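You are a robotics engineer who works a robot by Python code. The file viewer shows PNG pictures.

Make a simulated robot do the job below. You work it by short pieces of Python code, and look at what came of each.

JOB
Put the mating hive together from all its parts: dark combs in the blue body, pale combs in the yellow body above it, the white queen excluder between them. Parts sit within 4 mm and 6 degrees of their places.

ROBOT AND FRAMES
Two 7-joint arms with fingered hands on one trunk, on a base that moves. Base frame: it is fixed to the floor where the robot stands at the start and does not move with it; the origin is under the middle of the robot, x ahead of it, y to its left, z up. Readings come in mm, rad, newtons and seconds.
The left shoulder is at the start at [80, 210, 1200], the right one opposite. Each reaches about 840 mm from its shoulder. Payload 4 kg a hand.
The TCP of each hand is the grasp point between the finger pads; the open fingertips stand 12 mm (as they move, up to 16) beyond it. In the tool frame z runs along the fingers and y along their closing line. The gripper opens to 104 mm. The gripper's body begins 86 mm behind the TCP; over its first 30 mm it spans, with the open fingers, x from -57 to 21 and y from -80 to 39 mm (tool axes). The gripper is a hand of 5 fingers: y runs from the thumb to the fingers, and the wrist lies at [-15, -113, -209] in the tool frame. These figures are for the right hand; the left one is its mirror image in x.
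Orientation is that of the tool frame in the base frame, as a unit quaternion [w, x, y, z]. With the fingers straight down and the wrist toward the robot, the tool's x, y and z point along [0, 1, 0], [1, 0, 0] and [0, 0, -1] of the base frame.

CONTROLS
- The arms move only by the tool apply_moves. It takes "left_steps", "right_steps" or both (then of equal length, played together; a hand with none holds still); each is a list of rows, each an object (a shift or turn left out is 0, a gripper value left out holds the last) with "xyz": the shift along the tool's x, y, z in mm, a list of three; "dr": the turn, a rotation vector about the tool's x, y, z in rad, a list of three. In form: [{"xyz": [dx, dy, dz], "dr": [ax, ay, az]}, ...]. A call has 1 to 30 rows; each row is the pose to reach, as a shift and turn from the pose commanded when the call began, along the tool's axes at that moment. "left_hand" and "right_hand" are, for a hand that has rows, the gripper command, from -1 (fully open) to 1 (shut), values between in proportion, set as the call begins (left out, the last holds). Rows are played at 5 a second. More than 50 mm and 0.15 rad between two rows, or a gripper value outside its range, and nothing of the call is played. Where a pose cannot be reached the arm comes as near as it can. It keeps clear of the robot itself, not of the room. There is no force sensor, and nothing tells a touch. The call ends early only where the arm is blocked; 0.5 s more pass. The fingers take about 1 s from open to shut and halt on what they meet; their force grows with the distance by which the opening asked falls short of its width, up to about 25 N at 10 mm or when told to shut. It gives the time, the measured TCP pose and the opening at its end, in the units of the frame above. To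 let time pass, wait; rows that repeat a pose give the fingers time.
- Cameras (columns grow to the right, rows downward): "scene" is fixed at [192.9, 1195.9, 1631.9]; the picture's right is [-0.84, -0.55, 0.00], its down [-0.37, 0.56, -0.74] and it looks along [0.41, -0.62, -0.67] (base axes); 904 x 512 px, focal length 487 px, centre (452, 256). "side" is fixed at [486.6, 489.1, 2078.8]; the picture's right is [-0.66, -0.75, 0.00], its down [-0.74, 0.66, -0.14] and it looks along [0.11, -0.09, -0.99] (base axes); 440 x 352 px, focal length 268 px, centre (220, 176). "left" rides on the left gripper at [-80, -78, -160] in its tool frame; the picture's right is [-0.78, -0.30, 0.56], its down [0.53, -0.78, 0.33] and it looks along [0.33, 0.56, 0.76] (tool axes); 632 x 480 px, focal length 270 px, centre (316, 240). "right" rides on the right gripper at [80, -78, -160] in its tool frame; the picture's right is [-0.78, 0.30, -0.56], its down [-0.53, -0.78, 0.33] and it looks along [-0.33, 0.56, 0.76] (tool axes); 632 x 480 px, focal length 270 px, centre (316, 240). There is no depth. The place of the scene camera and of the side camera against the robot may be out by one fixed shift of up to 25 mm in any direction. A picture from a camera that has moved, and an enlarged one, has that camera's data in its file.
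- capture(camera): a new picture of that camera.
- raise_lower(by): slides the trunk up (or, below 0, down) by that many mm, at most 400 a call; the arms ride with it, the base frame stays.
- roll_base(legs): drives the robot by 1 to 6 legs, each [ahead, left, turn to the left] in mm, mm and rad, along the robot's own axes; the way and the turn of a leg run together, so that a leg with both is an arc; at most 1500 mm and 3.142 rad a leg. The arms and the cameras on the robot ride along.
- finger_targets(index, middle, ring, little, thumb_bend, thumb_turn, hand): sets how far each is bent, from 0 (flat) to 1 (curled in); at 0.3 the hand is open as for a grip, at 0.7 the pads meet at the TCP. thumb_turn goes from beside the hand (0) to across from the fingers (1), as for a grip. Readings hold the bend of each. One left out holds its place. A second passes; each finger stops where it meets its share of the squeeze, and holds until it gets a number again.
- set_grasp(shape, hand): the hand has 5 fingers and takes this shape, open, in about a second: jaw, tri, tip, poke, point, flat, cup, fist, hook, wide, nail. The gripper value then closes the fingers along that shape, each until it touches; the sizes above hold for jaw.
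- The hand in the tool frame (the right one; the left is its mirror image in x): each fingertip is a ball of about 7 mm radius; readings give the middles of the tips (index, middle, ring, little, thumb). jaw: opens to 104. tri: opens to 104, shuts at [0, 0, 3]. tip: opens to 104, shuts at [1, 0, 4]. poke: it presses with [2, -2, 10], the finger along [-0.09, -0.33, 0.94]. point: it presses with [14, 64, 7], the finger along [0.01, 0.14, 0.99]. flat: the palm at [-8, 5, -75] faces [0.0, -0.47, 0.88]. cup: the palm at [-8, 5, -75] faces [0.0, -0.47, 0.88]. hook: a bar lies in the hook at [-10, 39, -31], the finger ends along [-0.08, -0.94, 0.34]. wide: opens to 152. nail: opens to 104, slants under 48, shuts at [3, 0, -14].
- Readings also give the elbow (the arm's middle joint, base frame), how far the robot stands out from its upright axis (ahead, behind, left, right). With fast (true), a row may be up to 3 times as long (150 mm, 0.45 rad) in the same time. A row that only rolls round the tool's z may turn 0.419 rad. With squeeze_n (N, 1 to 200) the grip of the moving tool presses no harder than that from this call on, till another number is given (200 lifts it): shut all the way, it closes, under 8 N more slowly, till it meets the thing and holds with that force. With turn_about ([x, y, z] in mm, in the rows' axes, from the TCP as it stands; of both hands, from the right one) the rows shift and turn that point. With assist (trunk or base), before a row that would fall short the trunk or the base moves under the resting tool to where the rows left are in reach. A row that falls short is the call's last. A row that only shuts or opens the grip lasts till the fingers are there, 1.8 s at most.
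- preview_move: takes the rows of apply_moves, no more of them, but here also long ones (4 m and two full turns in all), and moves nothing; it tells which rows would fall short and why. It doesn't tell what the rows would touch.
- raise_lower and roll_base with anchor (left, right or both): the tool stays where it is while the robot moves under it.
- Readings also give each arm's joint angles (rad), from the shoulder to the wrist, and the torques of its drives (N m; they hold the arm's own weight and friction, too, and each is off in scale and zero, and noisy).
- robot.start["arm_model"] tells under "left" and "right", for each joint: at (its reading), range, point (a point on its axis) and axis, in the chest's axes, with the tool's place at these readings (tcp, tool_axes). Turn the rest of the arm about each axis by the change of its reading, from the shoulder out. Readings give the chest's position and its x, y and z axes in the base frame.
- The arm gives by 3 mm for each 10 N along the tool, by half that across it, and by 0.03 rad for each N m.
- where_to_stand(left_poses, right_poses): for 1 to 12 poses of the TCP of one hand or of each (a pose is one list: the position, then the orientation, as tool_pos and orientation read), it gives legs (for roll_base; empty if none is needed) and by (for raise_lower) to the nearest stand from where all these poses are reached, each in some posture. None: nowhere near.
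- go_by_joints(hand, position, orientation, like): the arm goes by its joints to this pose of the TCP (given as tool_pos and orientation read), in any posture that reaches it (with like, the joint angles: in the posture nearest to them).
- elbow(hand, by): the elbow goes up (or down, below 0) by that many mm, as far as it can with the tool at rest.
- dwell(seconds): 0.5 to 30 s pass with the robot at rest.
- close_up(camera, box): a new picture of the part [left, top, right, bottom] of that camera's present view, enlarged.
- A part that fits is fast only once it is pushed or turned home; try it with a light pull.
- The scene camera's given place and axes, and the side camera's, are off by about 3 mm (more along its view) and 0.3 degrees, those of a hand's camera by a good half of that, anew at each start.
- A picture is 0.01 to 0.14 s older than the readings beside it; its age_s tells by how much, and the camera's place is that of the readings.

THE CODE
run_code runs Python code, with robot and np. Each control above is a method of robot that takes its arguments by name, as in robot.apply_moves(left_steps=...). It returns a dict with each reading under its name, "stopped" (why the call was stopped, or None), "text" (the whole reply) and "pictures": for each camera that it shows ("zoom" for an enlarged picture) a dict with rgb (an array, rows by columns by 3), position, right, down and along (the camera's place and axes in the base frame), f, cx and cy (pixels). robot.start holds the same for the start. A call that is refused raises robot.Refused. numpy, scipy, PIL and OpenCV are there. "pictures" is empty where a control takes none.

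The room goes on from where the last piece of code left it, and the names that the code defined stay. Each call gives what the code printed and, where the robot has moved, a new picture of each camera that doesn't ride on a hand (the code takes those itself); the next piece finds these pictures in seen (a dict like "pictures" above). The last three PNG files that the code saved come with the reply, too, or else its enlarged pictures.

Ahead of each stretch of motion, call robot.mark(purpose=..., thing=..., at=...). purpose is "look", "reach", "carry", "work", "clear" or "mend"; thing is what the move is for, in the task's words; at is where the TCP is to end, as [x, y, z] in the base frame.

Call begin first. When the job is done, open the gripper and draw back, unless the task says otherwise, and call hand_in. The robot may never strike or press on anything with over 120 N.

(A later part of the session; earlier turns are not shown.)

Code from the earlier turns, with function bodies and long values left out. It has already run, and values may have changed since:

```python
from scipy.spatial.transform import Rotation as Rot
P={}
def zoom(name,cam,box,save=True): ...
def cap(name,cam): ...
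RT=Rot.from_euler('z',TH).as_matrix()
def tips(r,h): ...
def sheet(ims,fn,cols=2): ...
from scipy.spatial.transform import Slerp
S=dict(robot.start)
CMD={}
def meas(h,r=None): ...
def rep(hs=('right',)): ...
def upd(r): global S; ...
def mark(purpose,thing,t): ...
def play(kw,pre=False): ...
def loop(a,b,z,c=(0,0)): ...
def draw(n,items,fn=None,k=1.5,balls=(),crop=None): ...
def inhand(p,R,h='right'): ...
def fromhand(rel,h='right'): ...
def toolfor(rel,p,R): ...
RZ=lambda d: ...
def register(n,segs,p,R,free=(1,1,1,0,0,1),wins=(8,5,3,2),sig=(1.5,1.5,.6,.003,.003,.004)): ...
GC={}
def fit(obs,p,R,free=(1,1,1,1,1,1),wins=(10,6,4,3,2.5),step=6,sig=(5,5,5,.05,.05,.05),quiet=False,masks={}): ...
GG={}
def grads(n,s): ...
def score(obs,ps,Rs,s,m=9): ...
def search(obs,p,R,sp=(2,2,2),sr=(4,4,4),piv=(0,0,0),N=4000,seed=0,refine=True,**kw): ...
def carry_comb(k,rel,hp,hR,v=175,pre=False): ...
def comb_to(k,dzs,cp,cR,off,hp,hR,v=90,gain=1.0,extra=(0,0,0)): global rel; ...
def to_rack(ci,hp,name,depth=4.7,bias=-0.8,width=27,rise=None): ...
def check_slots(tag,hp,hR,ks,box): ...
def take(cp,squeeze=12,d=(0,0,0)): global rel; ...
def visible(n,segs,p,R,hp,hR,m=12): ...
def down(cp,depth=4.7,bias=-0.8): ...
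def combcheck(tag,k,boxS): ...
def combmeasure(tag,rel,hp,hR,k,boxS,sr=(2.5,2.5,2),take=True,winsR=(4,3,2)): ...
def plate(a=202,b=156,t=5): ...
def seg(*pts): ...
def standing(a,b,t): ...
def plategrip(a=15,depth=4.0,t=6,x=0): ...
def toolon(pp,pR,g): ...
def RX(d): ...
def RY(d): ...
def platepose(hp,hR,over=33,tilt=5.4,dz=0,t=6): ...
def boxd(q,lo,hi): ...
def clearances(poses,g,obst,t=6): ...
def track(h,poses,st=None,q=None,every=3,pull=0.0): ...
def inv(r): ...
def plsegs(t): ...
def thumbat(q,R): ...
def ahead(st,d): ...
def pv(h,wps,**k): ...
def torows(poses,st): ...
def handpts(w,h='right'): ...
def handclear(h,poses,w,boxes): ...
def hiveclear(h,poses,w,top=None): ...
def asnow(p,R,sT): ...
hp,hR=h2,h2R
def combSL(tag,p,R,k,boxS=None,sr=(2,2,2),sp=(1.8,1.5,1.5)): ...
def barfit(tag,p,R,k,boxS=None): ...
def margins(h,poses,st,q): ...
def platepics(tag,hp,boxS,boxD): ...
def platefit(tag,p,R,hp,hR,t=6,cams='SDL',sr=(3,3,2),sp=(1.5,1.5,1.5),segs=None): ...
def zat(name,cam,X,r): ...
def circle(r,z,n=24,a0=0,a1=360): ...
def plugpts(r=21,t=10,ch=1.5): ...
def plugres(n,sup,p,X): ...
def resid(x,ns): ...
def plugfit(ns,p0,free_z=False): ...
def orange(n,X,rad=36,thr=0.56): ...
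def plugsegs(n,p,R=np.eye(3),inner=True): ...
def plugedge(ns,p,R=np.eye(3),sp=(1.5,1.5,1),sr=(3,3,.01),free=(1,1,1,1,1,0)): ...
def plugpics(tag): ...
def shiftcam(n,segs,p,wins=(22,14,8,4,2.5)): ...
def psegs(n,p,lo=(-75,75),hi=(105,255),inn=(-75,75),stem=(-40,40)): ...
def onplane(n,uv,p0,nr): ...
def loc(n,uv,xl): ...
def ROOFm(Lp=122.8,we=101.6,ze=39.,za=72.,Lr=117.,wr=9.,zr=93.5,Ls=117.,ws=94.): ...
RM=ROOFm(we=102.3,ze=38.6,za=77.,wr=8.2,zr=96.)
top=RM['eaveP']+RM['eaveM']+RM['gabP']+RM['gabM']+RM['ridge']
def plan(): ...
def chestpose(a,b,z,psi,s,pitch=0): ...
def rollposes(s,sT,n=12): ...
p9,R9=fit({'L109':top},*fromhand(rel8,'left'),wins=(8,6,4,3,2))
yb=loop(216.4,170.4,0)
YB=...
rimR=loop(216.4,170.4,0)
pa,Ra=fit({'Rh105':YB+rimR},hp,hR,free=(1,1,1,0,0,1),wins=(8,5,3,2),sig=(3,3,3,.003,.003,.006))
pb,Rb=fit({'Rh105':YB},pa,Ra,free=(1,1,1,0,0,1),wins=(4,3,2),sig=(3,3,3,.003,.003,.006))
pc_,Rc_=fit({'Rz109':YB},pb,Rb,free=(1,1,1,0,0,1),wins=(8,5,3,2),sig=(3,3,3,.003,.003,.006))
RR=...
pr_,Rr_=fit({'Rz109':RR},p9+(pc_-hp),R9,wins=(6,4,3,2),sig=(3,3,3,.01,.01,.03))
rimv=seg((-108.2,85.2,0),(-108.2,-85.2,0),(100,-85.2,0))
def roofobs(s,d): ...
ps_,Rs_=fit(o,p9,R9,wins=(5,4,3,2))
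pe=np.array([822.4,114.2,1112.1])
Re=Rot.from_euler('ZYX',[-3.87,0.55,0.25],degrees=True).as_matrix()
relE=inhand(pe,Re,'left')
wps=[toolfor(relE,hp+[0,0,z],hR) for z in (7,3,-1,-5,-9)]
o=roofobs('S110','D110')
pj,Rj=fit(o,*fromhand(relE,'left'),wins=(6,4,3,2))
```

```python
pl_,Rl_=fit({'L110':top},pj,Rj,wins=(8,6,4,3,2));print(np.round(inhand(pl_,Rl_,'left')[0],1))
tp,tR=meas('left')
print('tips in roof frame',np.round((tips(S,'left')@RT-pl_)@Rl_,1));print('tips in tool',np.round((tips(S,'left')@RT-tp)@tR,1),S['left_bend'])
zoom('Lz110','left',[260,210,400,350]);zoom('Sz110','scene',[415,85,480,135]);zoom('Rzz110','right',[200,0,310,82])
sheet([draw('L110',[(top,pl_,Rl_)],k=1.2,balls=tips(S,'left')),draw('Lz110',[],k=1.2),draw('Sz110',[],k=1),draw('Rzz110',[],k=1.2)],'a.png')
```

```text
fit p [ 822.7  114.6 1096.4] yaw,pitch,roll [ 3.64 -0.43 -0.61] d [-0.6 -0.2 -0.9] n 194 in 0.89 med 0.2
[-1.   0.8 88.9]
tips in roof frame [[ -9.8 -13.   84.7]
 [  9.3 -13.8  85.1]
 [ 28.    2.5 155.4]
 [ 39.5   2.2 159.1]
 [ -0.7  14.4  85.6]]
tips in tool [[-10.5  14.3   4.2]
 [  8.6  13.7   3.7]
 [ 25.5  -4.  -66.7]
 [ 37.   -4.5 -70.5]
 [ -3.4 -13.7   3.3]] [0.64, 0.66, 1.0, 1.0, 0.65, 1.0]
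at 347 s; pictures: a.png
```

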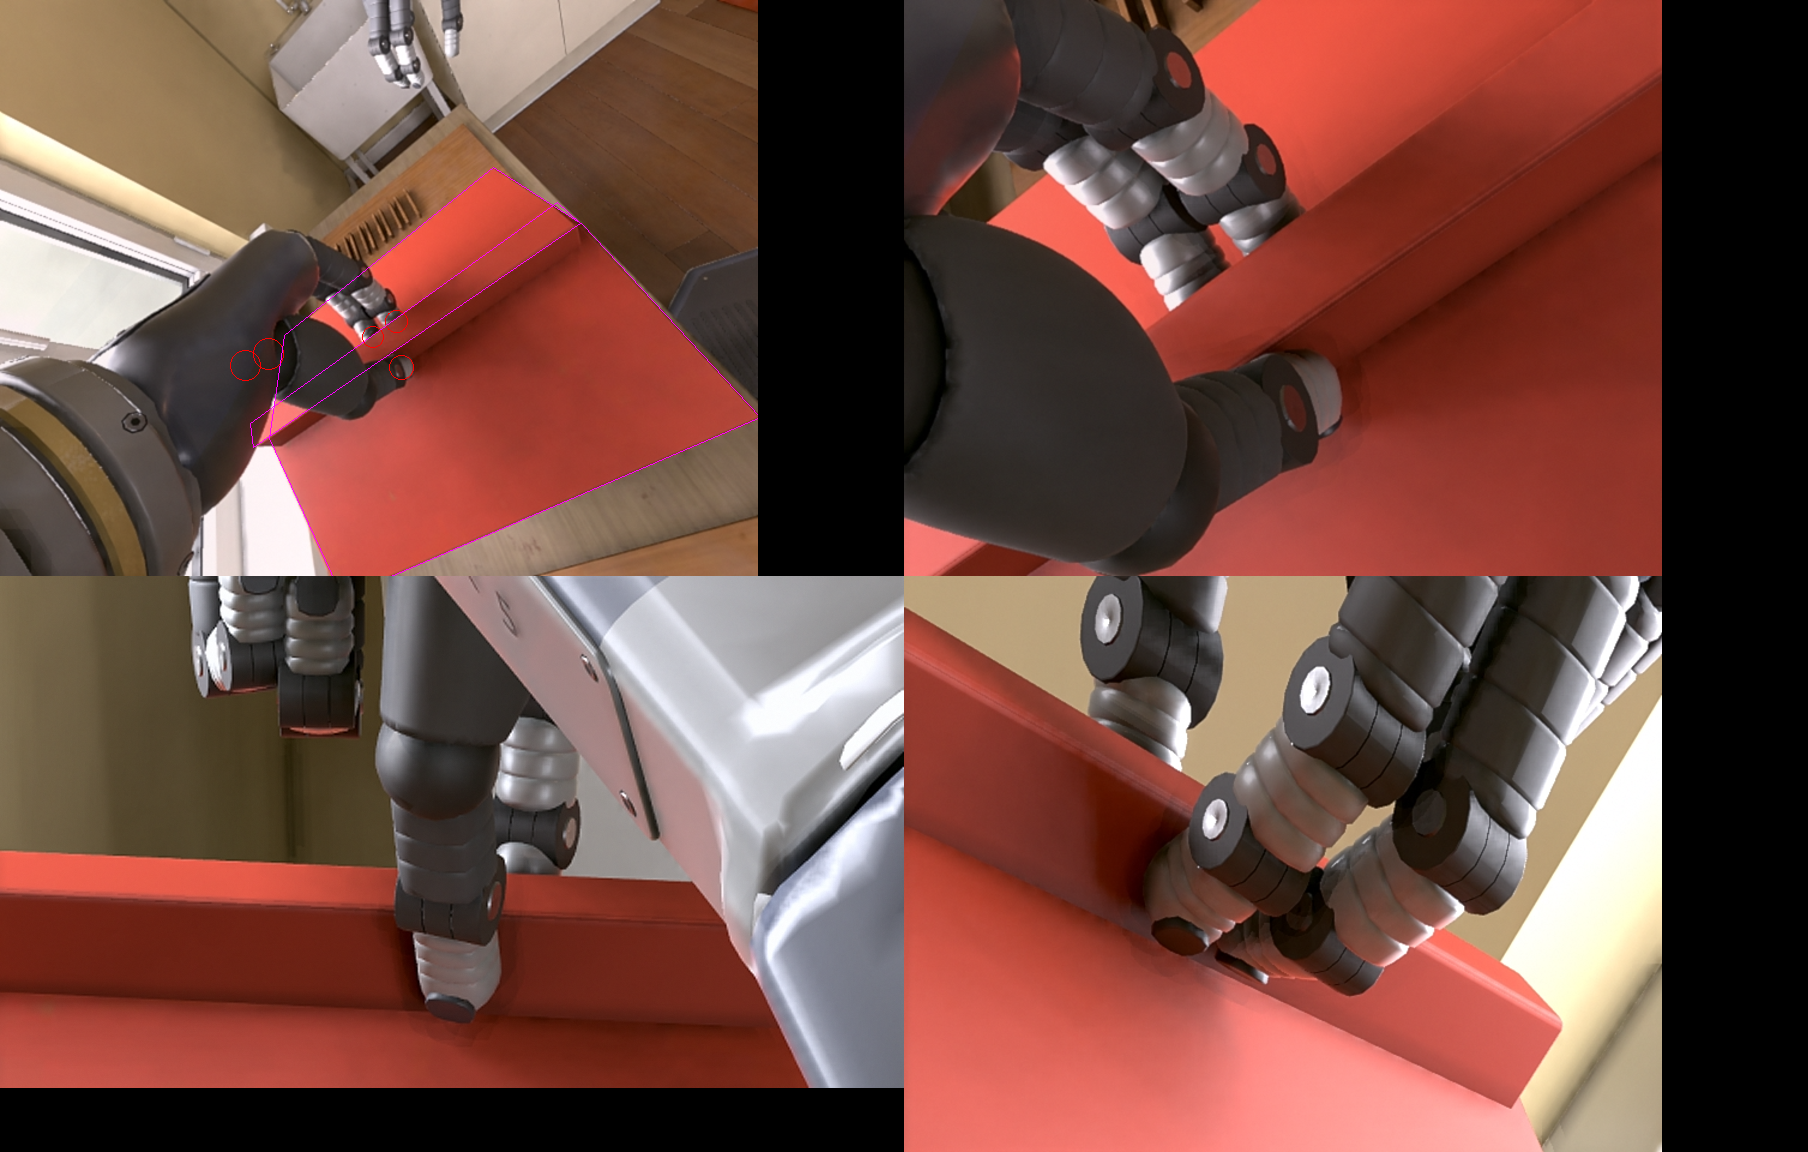

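```python
cp_,cR_=CMD['left'];print(np.round(cp_,1))
c=np.array([823.3,114.7,0]);wps=[]
for dz,a in ((7,0),(11.5,-0.5),(12,-1.8),(12,-3.2),(12,-4.6),(12,-5.6),(12,-6.0),(12,-6.0)):
    M=RZ(a);wps.append((c+M@(cp_-c)+[0,0,dz],M@cR_))
mark('mend','roof',wps[-1][0])
play({'left_steps':torows(wps,CMD['left'])})
def roofnow(t,guess):
    cap(f'L{t}','left');zoom(f'S{t}','scene',[360,70,550,230]);zoom(f'D{t}','side',[135,100,245,200]);zoom(f'Rz{t}','right',[30,0,340,236])
    register(f'Rz{t}',YB,hp,hR)
    a,b=search({f'L{t}':top},*guess,sp=(2,2,2),sr=(1,1,3),piv=(0,0,85))
    o=roofobs(f'S{t}',f'D{t}');o[f'Rz{t}']=RR
    pj,Rj=fit(o,a+[0.5,0,0.8],b,wins=(6,4,3,2));tp,tR=meas('left')
    print('t',S['time_s'],'S+D+R',np.round((pj-hp)@hR,1),'in hand',np.round(inhand(pj,Rj,'left')[0],1),'in-hand yaw',round(float(np.degrees(np.arctan2(Rj[1,0],Rj[0,0])-np.arctan2(tR[1,0],tR[0,0]))),2),S['left_bend'])
    sheet([draw(f'S{t}',[(o[f'S{t}'],pj,Rj)],k=1),draw(f'Rz{t}',[(RR,pj,Rj),(YB,hp,hR)],k=1.4)],'a.png')
    return pj,Rj
rep(['left']);print(np.round(S['left_joint torques'],2))
p11,R11=roofnow(111,(hp+[0,0,3],hR))
```

```text
[ 823.1  116.5 1179.1]
t 348.8 stopped None stand [ 312.2  171.9  -11.9 1463.5]
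  left [ 823.1  116.2 1190.8] x [ 0.994 -0.112 -0.007] y [-0.112 -0.994  0.007] z [-0.008 -0.006 -1.   ] w 10.5 
    q [0.48, 1.026, -1.045, 1.342, 1.377, -1.436, -0.827] elbow [ 667.3  443.8 1297.3]
    meas-cmd [-0.3 -0.3 -0.3] [-0.001  0.006  0.004]
[-0.76 11.83  4.9   4.2   1.02  0.97  0.17]
fit p [ 822.   116.4 1099. ] yaw,pitch,roll [-2.51  0.    0.  ] d [-1.8  1.4  0. ] n 151 in 0.95 med 0.22
fit p [ 820.5  117.6 1101.3] yaw,pitch,roll [-4.7   0.72  0.83] d [ 0.  -0.2  0. ] n 191 in 0.91 med 0.24
fit p [ 822.3  117.2 1102.9] yaw,pitch,roll [-4.63  1.22  1.61] d [ 1.2 -0.5  0.8] n 548 in 0.85 med 0.26
t 348.8 S+D+R [-1.6  2.1  3.9] in hand [-0.3 -1.5 87.9] in-hand yaw 1.8 [0.64, 0.65, 1.0, 1.0, 0.65, 1.0]
at 349 s; pictures: scene, side, a.png
```

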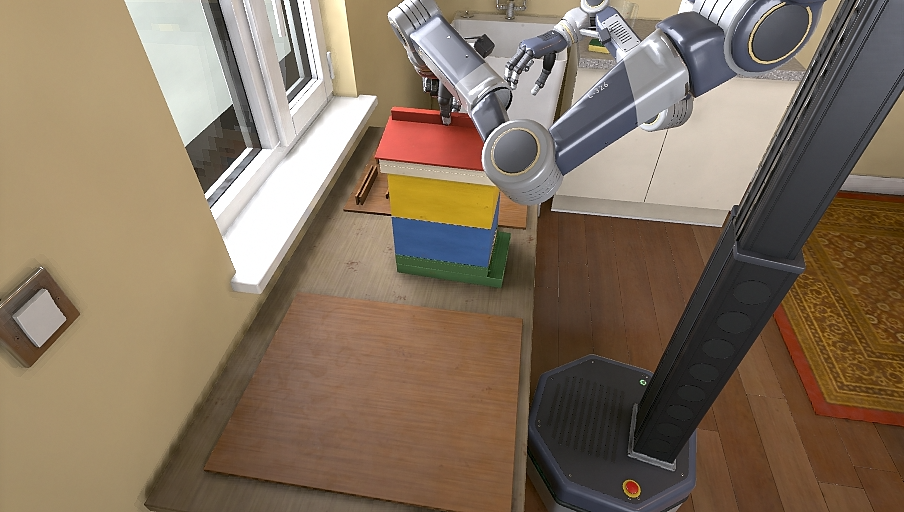

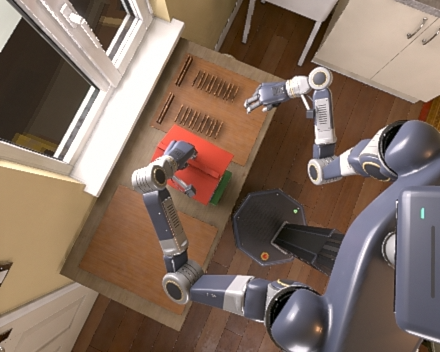

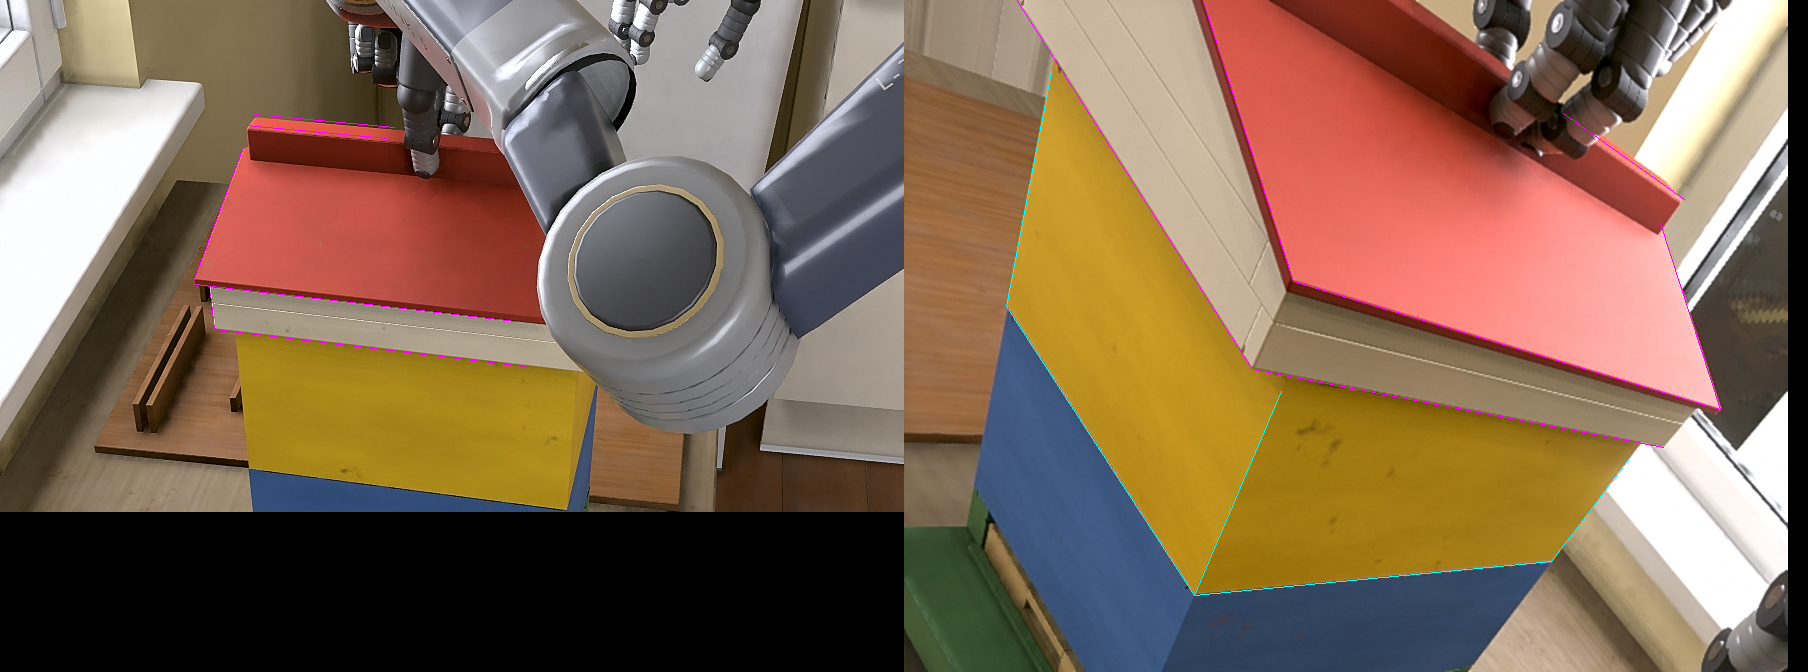

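```python
upd(robot.dwell(seconds=1.0))
p12,R12=roofnow(112,(p11,R11))
```

```text
fit p [ 822.1  116.5 1099. ] yaw,pitch,roll [-2.51  0.    0.  ] d [-1.7  1.6  0. ] n 151 in 0.92 med 0.26
fit p [ 822.1  118.1 1101.1] yaw,pitch,roll [-7.66  0.34  1.3 ] d [ 0.  -0.1 -0.4] n 198 in 0.87 med 0.27
fit p [ 823.6  117.7 1102.7] yaw,pitch,roll [-7.73  0.84  2.04] d [ 1.  -0.4  0.8] n 550 in 0.82 med 0.36
t 349.8 S+D+R [-0.4  2.7  3.7] in hand [ 0.9 -2.2 87.8] in-hand yaw -1.29 [0.65, 0.64, 1.0, 1.0, 0.65, 1.0]
at 350 s; pictures: scene, side, a.png
```

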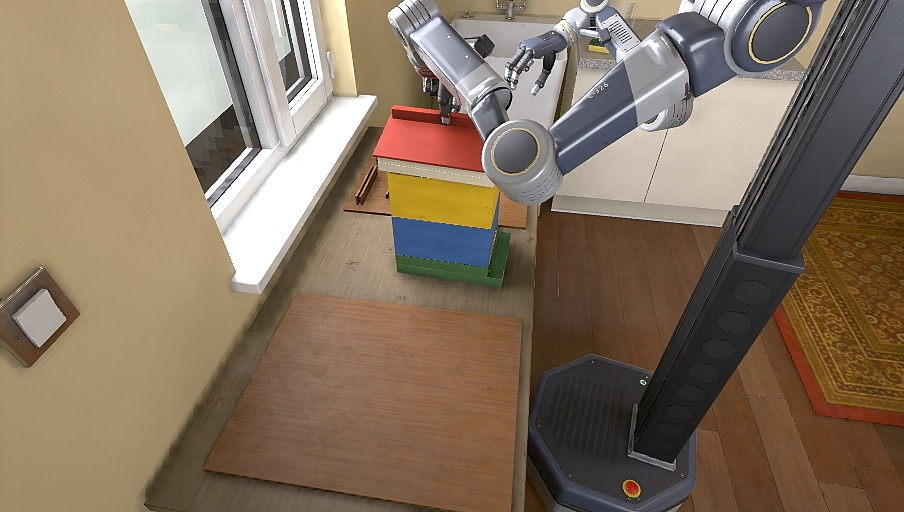

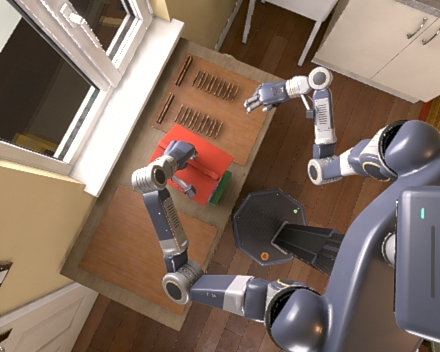

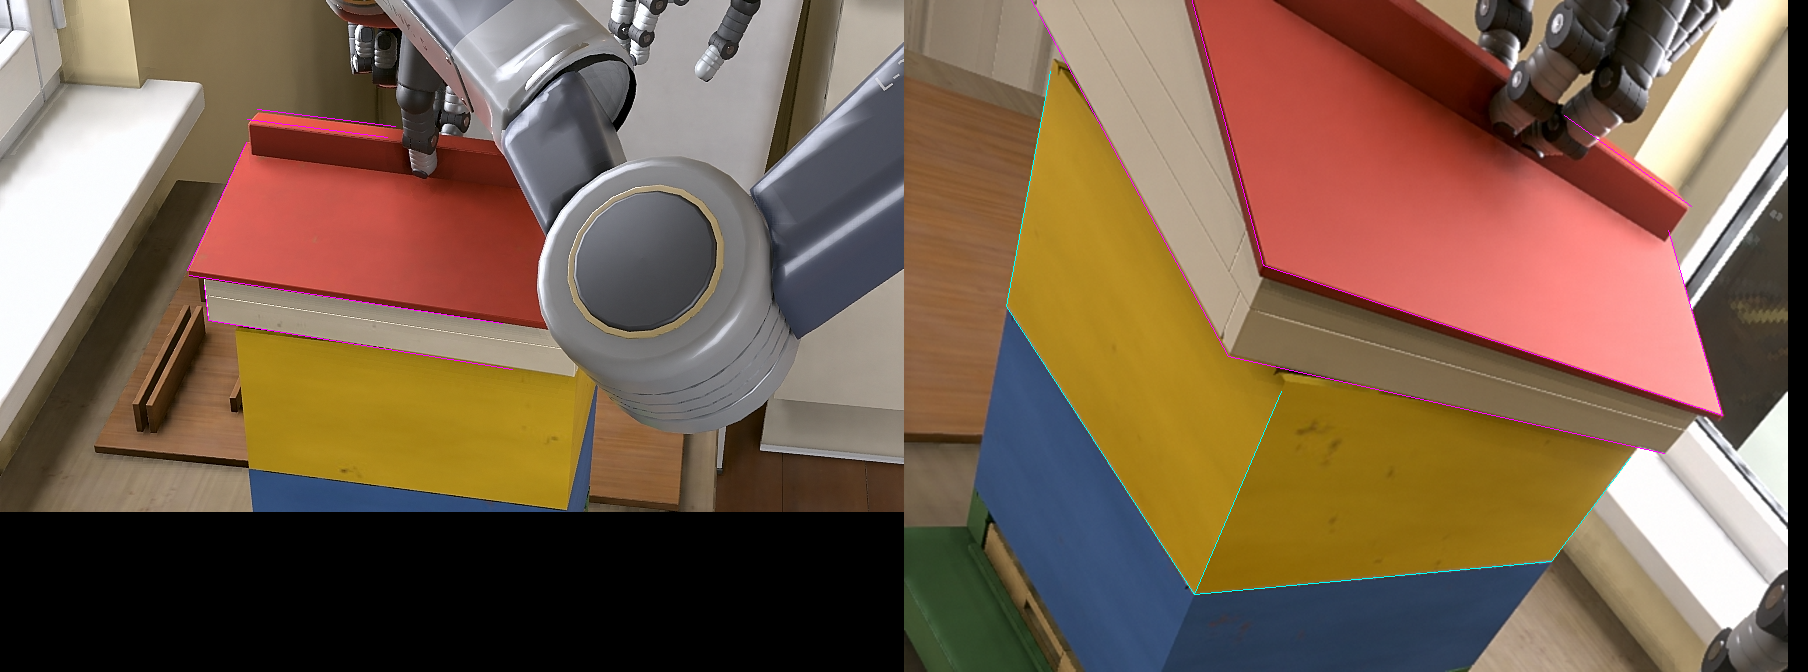

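```python
def quick(t,guess):
    cap(f'L{t}','left');a,b=search({f'L{t}':top},*guess,sp=(2,2,2),sr=(1,1,3),piv=(0,0,85),quiet=True);tp,tR=meas('left')
    e=Rot.from_matrix(b).as_euler('ZYX',degrees=True)
    print('t',S['time_s'],'age',P[f'L{t}'].get('age_s'),np.round((a-hp)@hR,1),np.round(e,2),'in-hand yaw',round(float(e[0]-np.degrees(np.arctan2(tR[1,0],tR[0,0]))),2),S['left_bend'],S['left_width'])
    return a,b
g=(p12,RZ(-6))
for i in range(4):
    upd(robot.dwell(seconds=0.5));quick(113+i,g)
```

```text
Python died in this piece (out of memory, or a crash in a library). The names are as they were before it; the robot is as its last call left it.
at 350 s; pictures: scene, side
```

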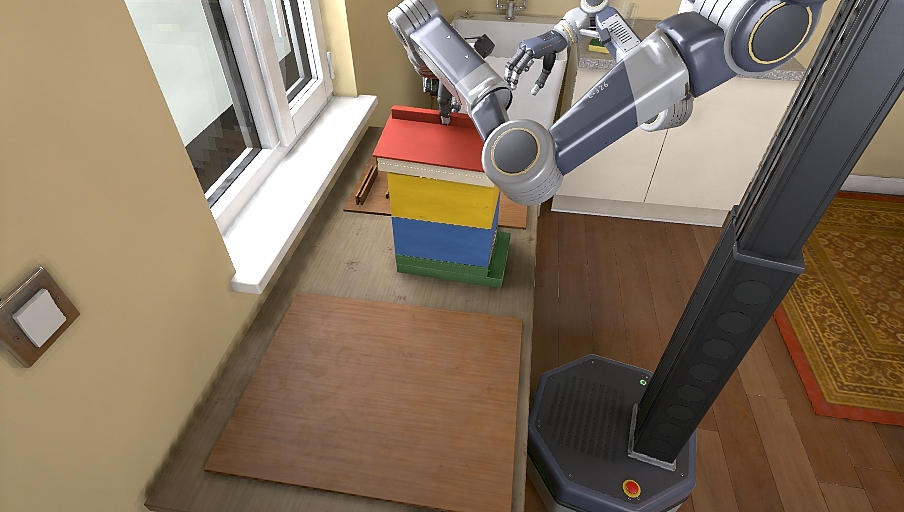

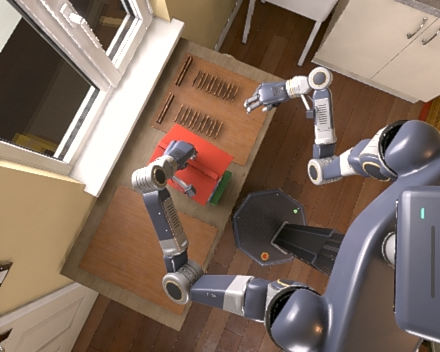

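```python
import sys,gc,resource
def sz(o,d=0):
    if isinstance(o,np.ndarray): return o.nbytes
    if d<3 and isinstance(o,dict): return sum(sz(v,d+1) for v in o.values())
    if d<3 and isinstance(o,(list,tuple)): return sum(sz(v,d+1) for v in o)
    return 0
big=sorted([(sz(v)//2**20,k) for k,v in list(globals().items()) if not k.startswith('__')],reverse=True)[:8];print(big)
print(resource.getrusage(resource.RUSAGE_SELF).ru_maxrss//1024,'MB',len(P))
```

```text
[(5305, 'GG'), (1816, 'GC'), (366, 'P'), (4, 'MASK'), (1, 'sub'), (1, 'seen'), (0, 'zt'), (0, 'zoom')]
7686 MB 386
at 350 s; pictures: none, as the robot has not moved
```

```python
GG.clear();GC.clear();gc.collect()
def quick(t,guess):
    cap(f'L{t}','left');a,b=search({f'L{t}':top},*guess,sp=(2,2,2),sr=(1,1,3),piv=(0,0,85),quiet=True);tp,tR=meas('left');GG.clear();GC.clear()
    e=Rot.from_matrix(b).as_euler('ZYX',degrees=True)
    print('t',S['time_s'],'age',P[f'L{t}'].get('age_s'),np.round((a-hp)@hR,1),np.round(e,2),'in-hand yaw',round(float(e[0]-np.degrees(np.arctan2(tR[1,0],tR[0,0]))),2),S['left_bend'],S['left_width'])
    return a,b
g=(p12,RZ(-6))
quick(113,g)
for i in range(3):
    upd(robot.dwell(seconds=0.5));quick(114+i,g)
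```

```text
t 349.8 age 0.035 [-1.7  2.7  2.1] [-7.49  0.51  1.12] in-hand yaw -1.05 [0.65, 0.64, 1.0, 1.0, 0.65, 1.0] 10.6
t 350.8 age 0.043 [-1.3  2.8  2. ] [-7.19  0.43  1.22] in-hand yaw -0.75 [0.65, 0.64, 1.0, 1.0, 0.65, 1.0] 11.0
t 351.3 age 0.019 [-1.3  2.8  2.1] [-7.18  0.45  1.2 ] in-hand yaw -0.74 [0.65, 0.64, 1.0, 1.0, 0.65, 1.0] 11.0
t 351.9 age 0.028 [-1.3  2.8  2.1] [-7.18  0.43  1.19] in-hand yaw -0.74 [0.65, 0.64, 1.0, 1.0, 0.65, 1.0] 11.0
at 352 s; pictures: scene, side
```

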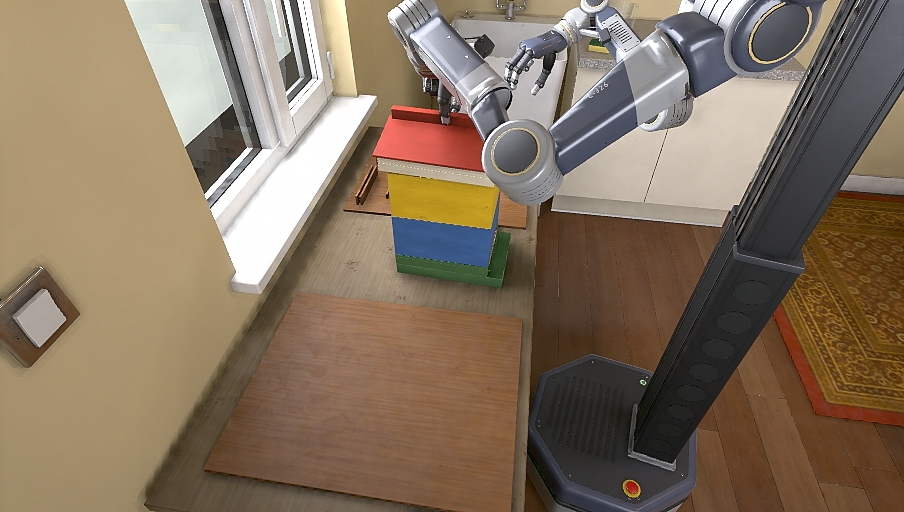

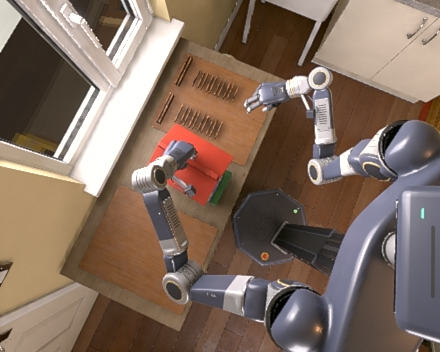

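```python
p17,R17=roofnow(117,(p12,R12));GG.clear();GC.clear()
e=Rot.from_matrix(R17).as_euler('ZYX',degrees=True)
Re=Rot.from_euler('ZYX',[e[0],e[1]-0.15,e[2]-0.3],degrees=True).as_matrix()
relE=inhand(p17,Re,'left')
tgt=toolfor(relE,hp+[0,0,3.5],hR);m0=meas('left')
sl=Slerp([0,1],Rot.from_matrix([m0[1],tgt[1]]));f=np.r_[(1-np.cos(np.linspace(0,np.pi,10)[1:]))/2,1,1]
wps=[(m0[0]+(tgt[0]-m0[0])*a,sl(a).as_matrix()) for a in f]
mark('mend','roof',tgt[0])
play({'left_steps':torows(wps,m0)})
rep(['left'])
p18,R18=roofnow(118,(hp+[0,0,3.5],hR));GG.clear();GC.clear()
```

```text
fit p [ 823.9  115.  1099. ] yaw,pitch,roll [-2.5  0.   0. ] d [ 0.  0. -0.] n 151 in 0.93 med 0.22
fit p [ 822.7  117.9 1101.1] yaw,pitch,roll [-7.18  0.46  1.25] d [-0.  -0.3  0. ] n 195 in 0.9 med 0.26
fit p [ 824.2  117.5 1102.8] yaw,pitch,roll [-7.06  1.08  1.98] d [ 1.  -0.4  0.9] n 550 in 0.84 med 0.35
t 351.9 S+D+R [0.3 2.5 3.8] in hand [ 1.6 -2.  87.8] in-hand yaw -0.62 [0.65, 0.64, 1.0, 1.0, 0.65, 1.0]
t 354.3 stopped None stand [ 312.2  171.9  -11.9 1464.1]
  left [ 822.9  115.1 1191.5] x [ 0.999 -0.039  0.008] y [-0.039 -0.999  0.034] z [ 0.006 -0.034 -0.999] w 10.7 
    q [0.524, 0.991, -1.065, 1.408, 1.34, -1.384, -0.757] elbow [ 655.8  454.8 1293.1]
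    meas-cmd [ 1.1 -1.5  0.7] [ 0.002  0.007 -0.001]
fit p [ 822.2  116.5 1099. ] yaw,pitch,roll [-2.43  0.    0.  ] d [-1.6  1.5  0. ] n 152 in 0.95 med 0.2
fit p [ 820.4  116.  1101.3] yaw,pitch,roll [-3.35  0.64  0.32] d [0.1 0.1 0.1] n 195 in 0.9 med 0.26
fit p [ 822.2  116.1 1102.4] yaw,pitch,roll [-3.31  1.14  1.07] d [1.3 0.1 0.3] n 533 in 0.9 med 0.26
t 354.3 S+D+R [-1.7  1.1  3.4] in hand [-1.4 -4.  89. ] in-hand yaw -1.08 [0.65, 0.64, 1.0, 1.0, 0.65, 1.0]
at 354 s; pictures: scene, side, a.png
```

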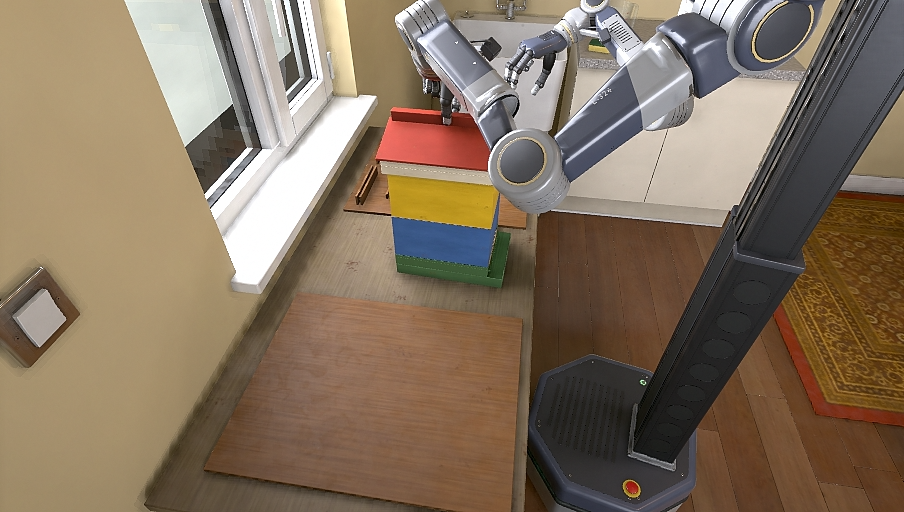

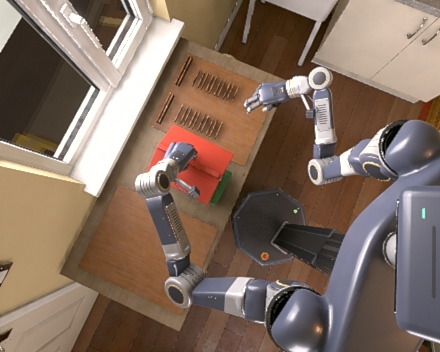

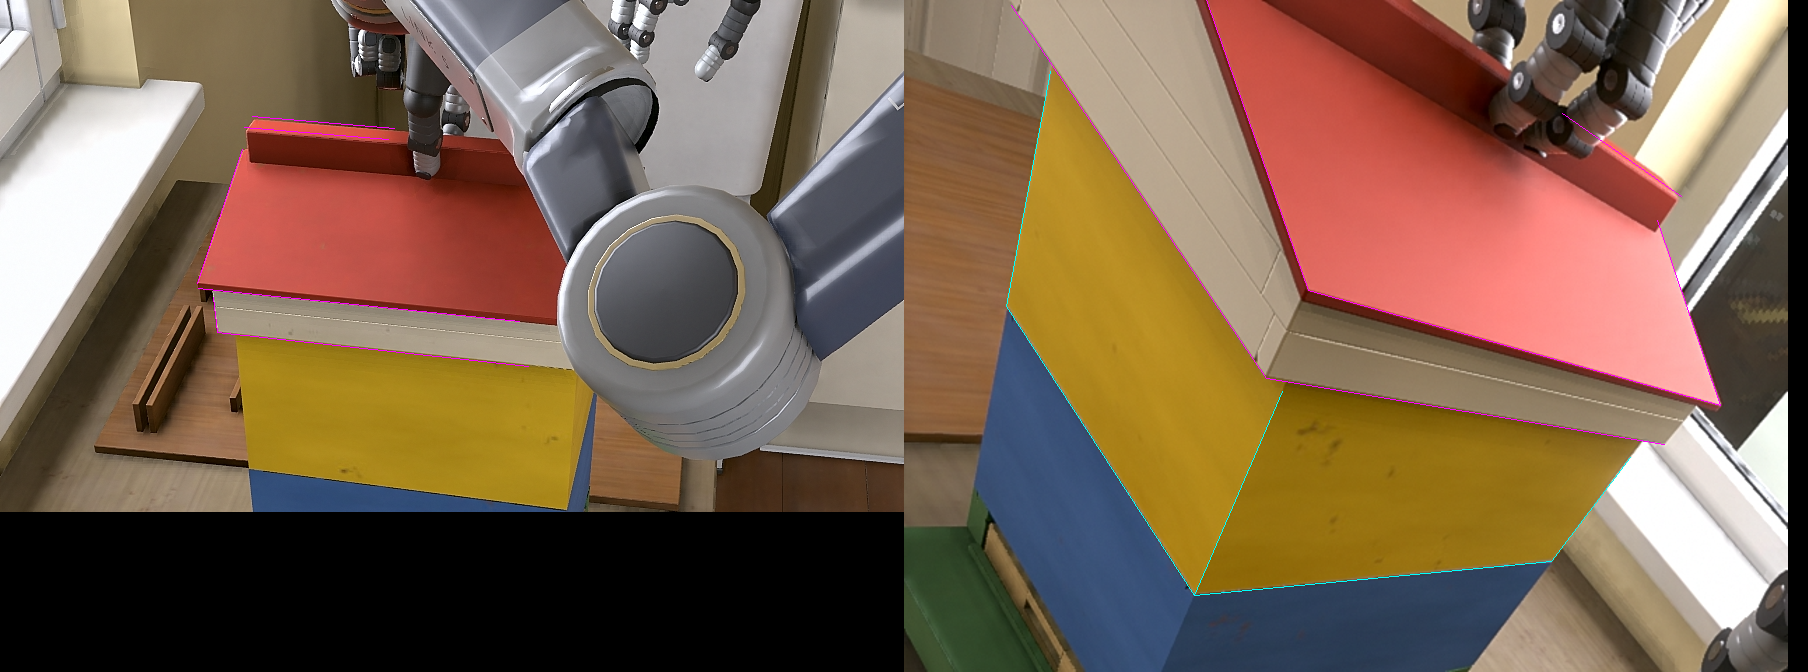

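```python
m0=meas('left');wps=[]
for f,dz in ((0.5,-0.5),(0.9,-2),(1,-4),(1,-6.5),(1,-9)):
    wps.append((m0[0]+[0.9*f,-0.5*f,dz],RZ(0.5*f)@m0[1]))
mark('carry','roof',m0[0]+[1,-0.5,-21.5])
play({'left_steps':torows(wps,m0)})
rep(['left']);print(np.round(S['left_joint torques'],2))
p19,R19=roofnow(119,(hp+[0,0,-5.5],hR));GG.clear();GC.clear()
```

```text
t 355.6 stopped None stand [ 312.2  171.9  -11.9 1464.7]
  left [ 823.   114.2 1186.2] x [ 0.999 -0.032  0.02 ] y [-0.033 -0.999  0.033] z [ 0.019 -0.033 -0.999] w 10.1 
    q [0.52, 0.981, -1.068, 1.4, 1.325, -1.367, -0.764] elbow [ 652.6  451.8 1290. ]
    meas-cmd [ 0.3 -1.8  4.4] [ 0.003 -0.006 -0.004]
[-1.53  9.78  2.87  2.14  0.17  0.65  0.03]
fit p [ 824.2  114.8 1098.9] yaw,pitch,roll [-2.45  0.    0.  ] d [ 0.4 -0.2 -0.2] n 151 in 0.92 med 0.22
fit p [ 823.8  113.7 1097. ] yaw,pitch,roll [-7.92 -0.29 -0.5 ] d [ 0.1 -0.1  0.3] n 206 in 0.91 med 0.26
fit p [ 825.1  113.8 1098.1] yaw,pitch,roll [-7.89 -0.17  0.08] d [0.8 0.1 0.4] n 548 in 0.84 med 0.22
t 355.6 S+D+R [ 1.3 -1.1 -0.9] in hand [ 0.3 -2.5 88.1] in-hand yaw -6.03 [0.66, 0.64, 1.0, 1.0, 0.66, 1.0]
at 356 s; pictures: scene, side, a.png
```

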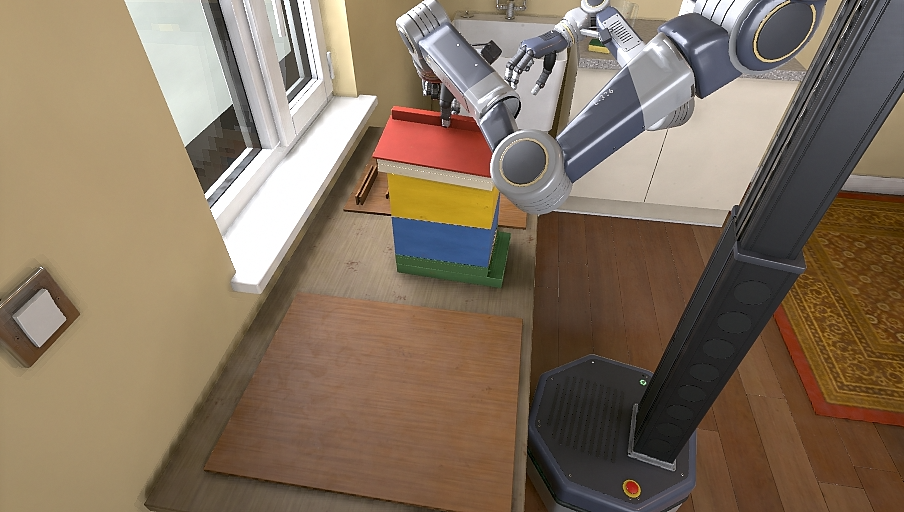

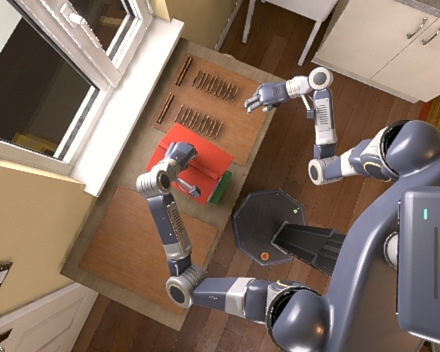

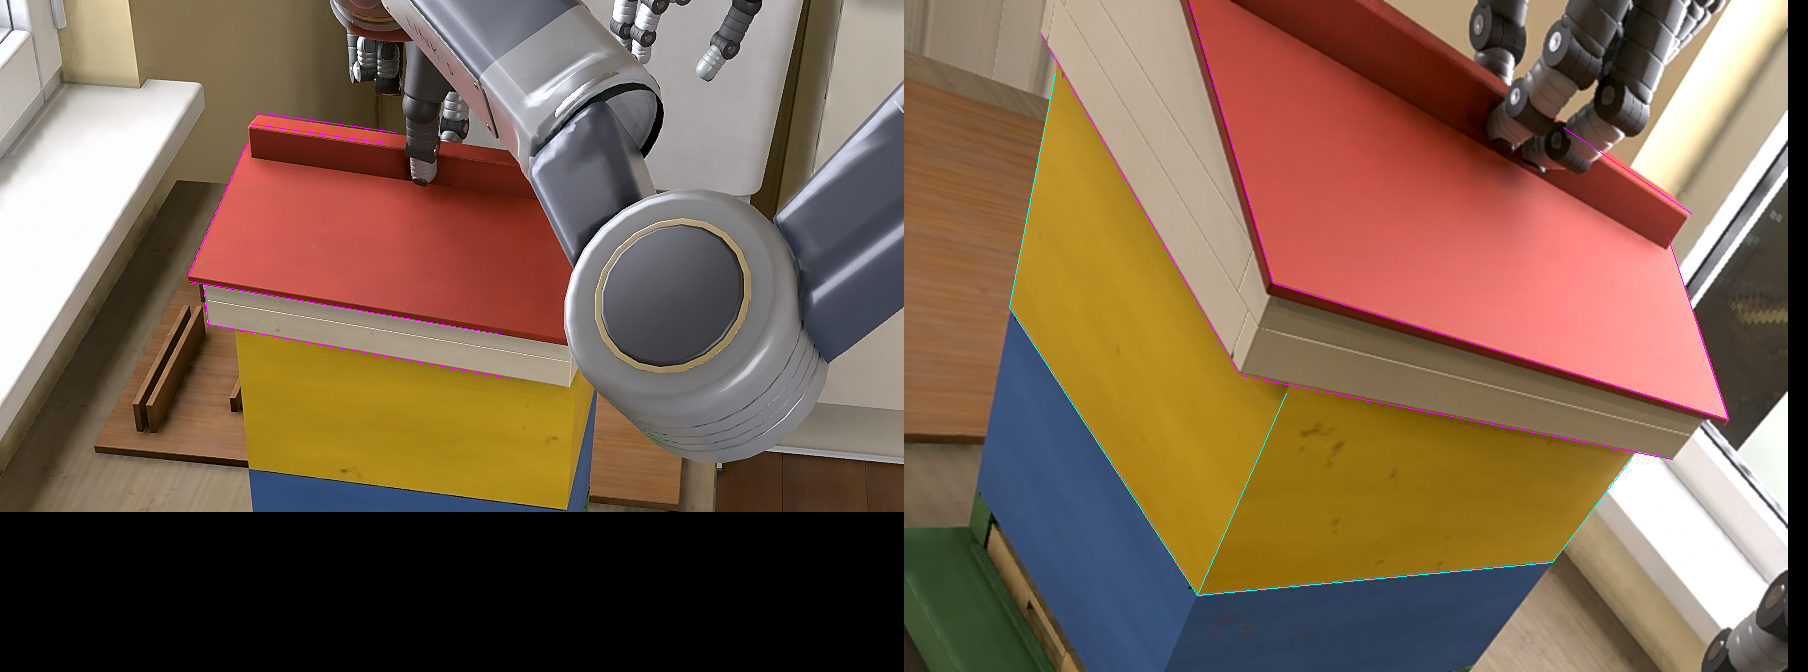

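```python
cp_,cR_=CMD['left'];m0=meas('left');c=np.array([m0[0][0],m0[0][1],0]);wps=[]
for f,dz in ((0.1,1.0),(0.3,1.5),(0.5,1.5),(0.7,1.5),(0.9,1.5),(1,1.5)):
    M=RZ(6*f);wps.append((cp_+[-0.8*f,0.8*f,dz],M@cR_))
mark('mend','roof',wps[-1][0])
play({'left_steps':torows(wps,CMD['left'])})
rep(['left']);print(np.round(S['left_joint torques'],2))
p20,R20=roofnow(120,(hp+[0,0,-1],RZ(-5)));GG.clear();GC.clear()
```

```text
t 357.1 stopped None stand [ 312.2  171.9  -11.9 1465.4]
  left [ 824.1  115.1 1185.6] x [0.997 0.07  0.013] y [ 0.069 -0.997  0.038] z [ 0.016 -0.037 -0.999] w 11.0 
    q [0.546, 0.953, -1.073, 1.459, 1.26, -1.339, -0.651] elbow [ 647.6  457.5 1280.1]
    meas-cmd [ 2.2 -1.8  2.3] [-0.003  0.001 -0.006]
[-0.08  9.32  2.77  2.66  0.01  0.07  0.19]
fit p [ 823.4  115.1 1098.7] yaw,pitch,roll [-2.48  0.    0.  ] d [-0.4  0.1 -0.3] n 152 in 0.89 med 0.19
fit p [ 824.8  114.3 1096.7] yaw,pitch,roll [-7.79 -0.24 -0.4 ] d [0.  0.2 0.3] n 207 in 0.99 med 0.25
fit p [ 825.1  114.3 1098. ] yaw,pitch,roll [-7.78 -0.14  0.14] d [-0.1 -0.   0.4] n 549 in 0.86 med 0.24
t 357.1 S+D+R [ 1.3 -0.7 -1. ] in hand [-0.2 -2.5 87.6] in-hand yaw -11.79 [0.67, 0.64, 1.0, 1.0, 0.65, 1.0]
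at 357 s; pictures: scene, side, a.png
```

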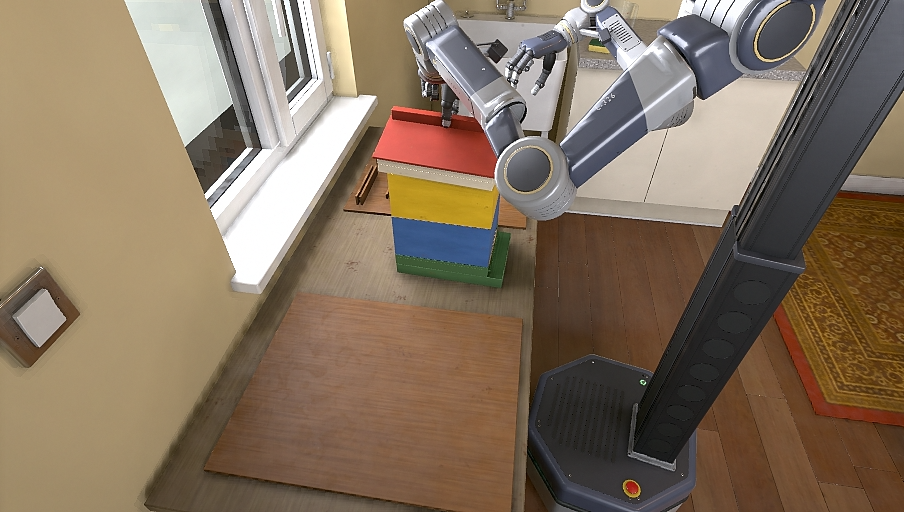

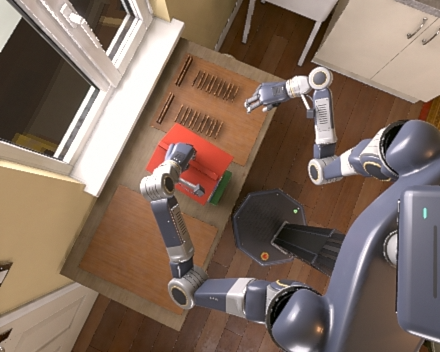

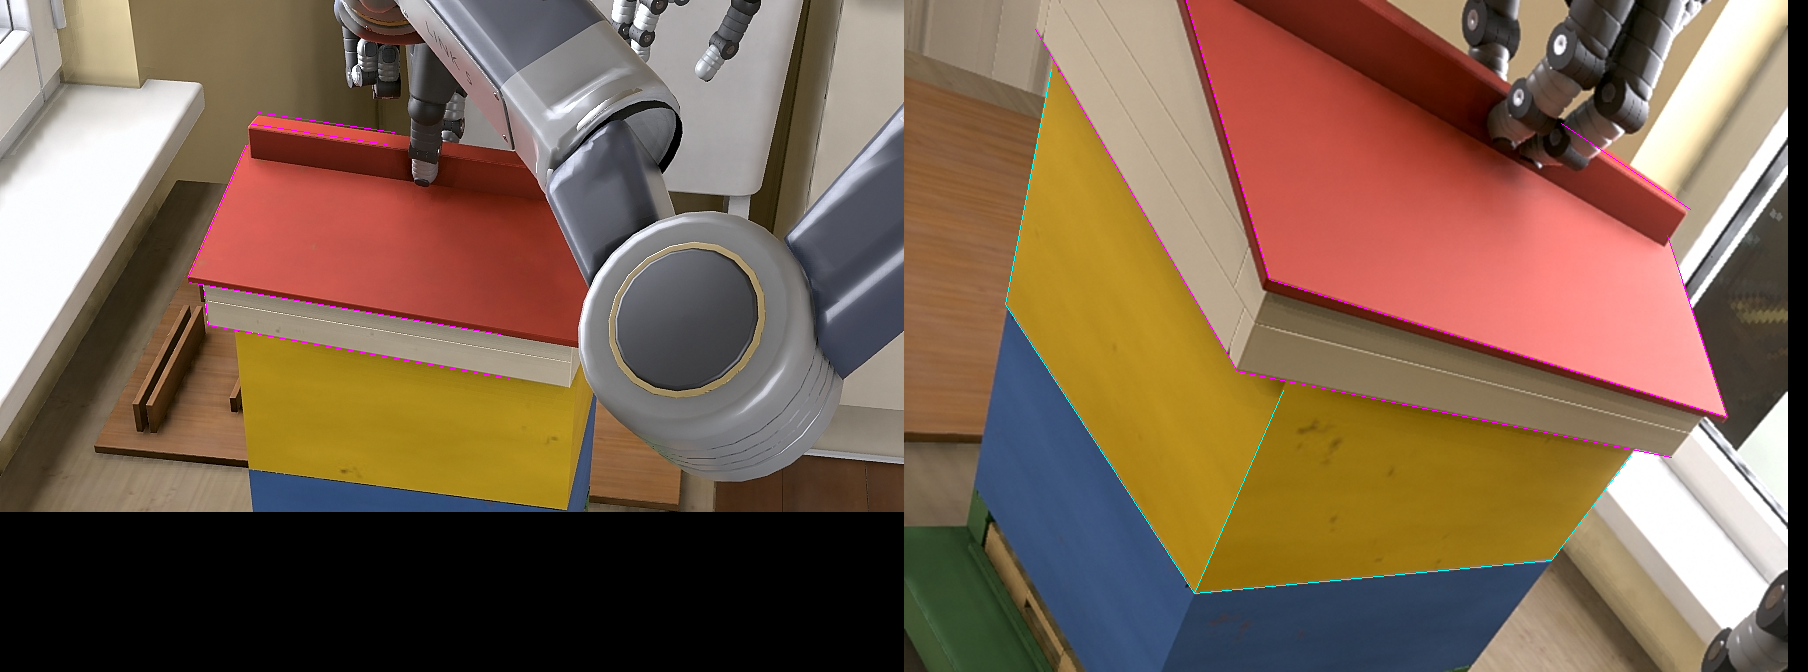

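```python
for t,g in ((109,(pe,Re if False else RZ(-3.87))),(111,(p11,R11)),(118,(p18,R18))):
    o=roofobs(f'S{t}',f'D{t}');o[f'Rz{t}']=RR;o[f'L{t}']=top
    for n in o:
        if n[0]=='S': continue
        a,b=fit({n:o[n]},*g,free=(1,1,1,0,0,1),wins=(5,3,2),quiet=True)
        print(n,P[n].get('age_s'),np.round(Rot.from_matrix(b).as_euler('ZYX',degrees=True)[0],2),end=' | ')
    print()
GG.clear();GC.clear()
zoom('Ra','right',[70,0,175,80]);zoom('Rb','right',[120,90,225,170]);zoom('Rc','right',[245,115,350,195]);zoom('Sa','scene',[365,140,455,191])
sheet([draw(n,[],k=1.3 if n[0]=='R' else 1) for n in ['Ra','Rb','Rc','Sa']],'a.png')
```

```text
D109 0.04 -3.79 | Rz109 0.02 -5.18 | L109 0.034 -3.85 | 
D111 0.034 -4.68 | Rz111 0.013 -4.68 | L111 0.028 -4.72 | 
D118 0.021 -3.35 | Rz118 0.034 -3.33 | L118 0.016 -3.33 |
at 357 s; pictures: a.png
```

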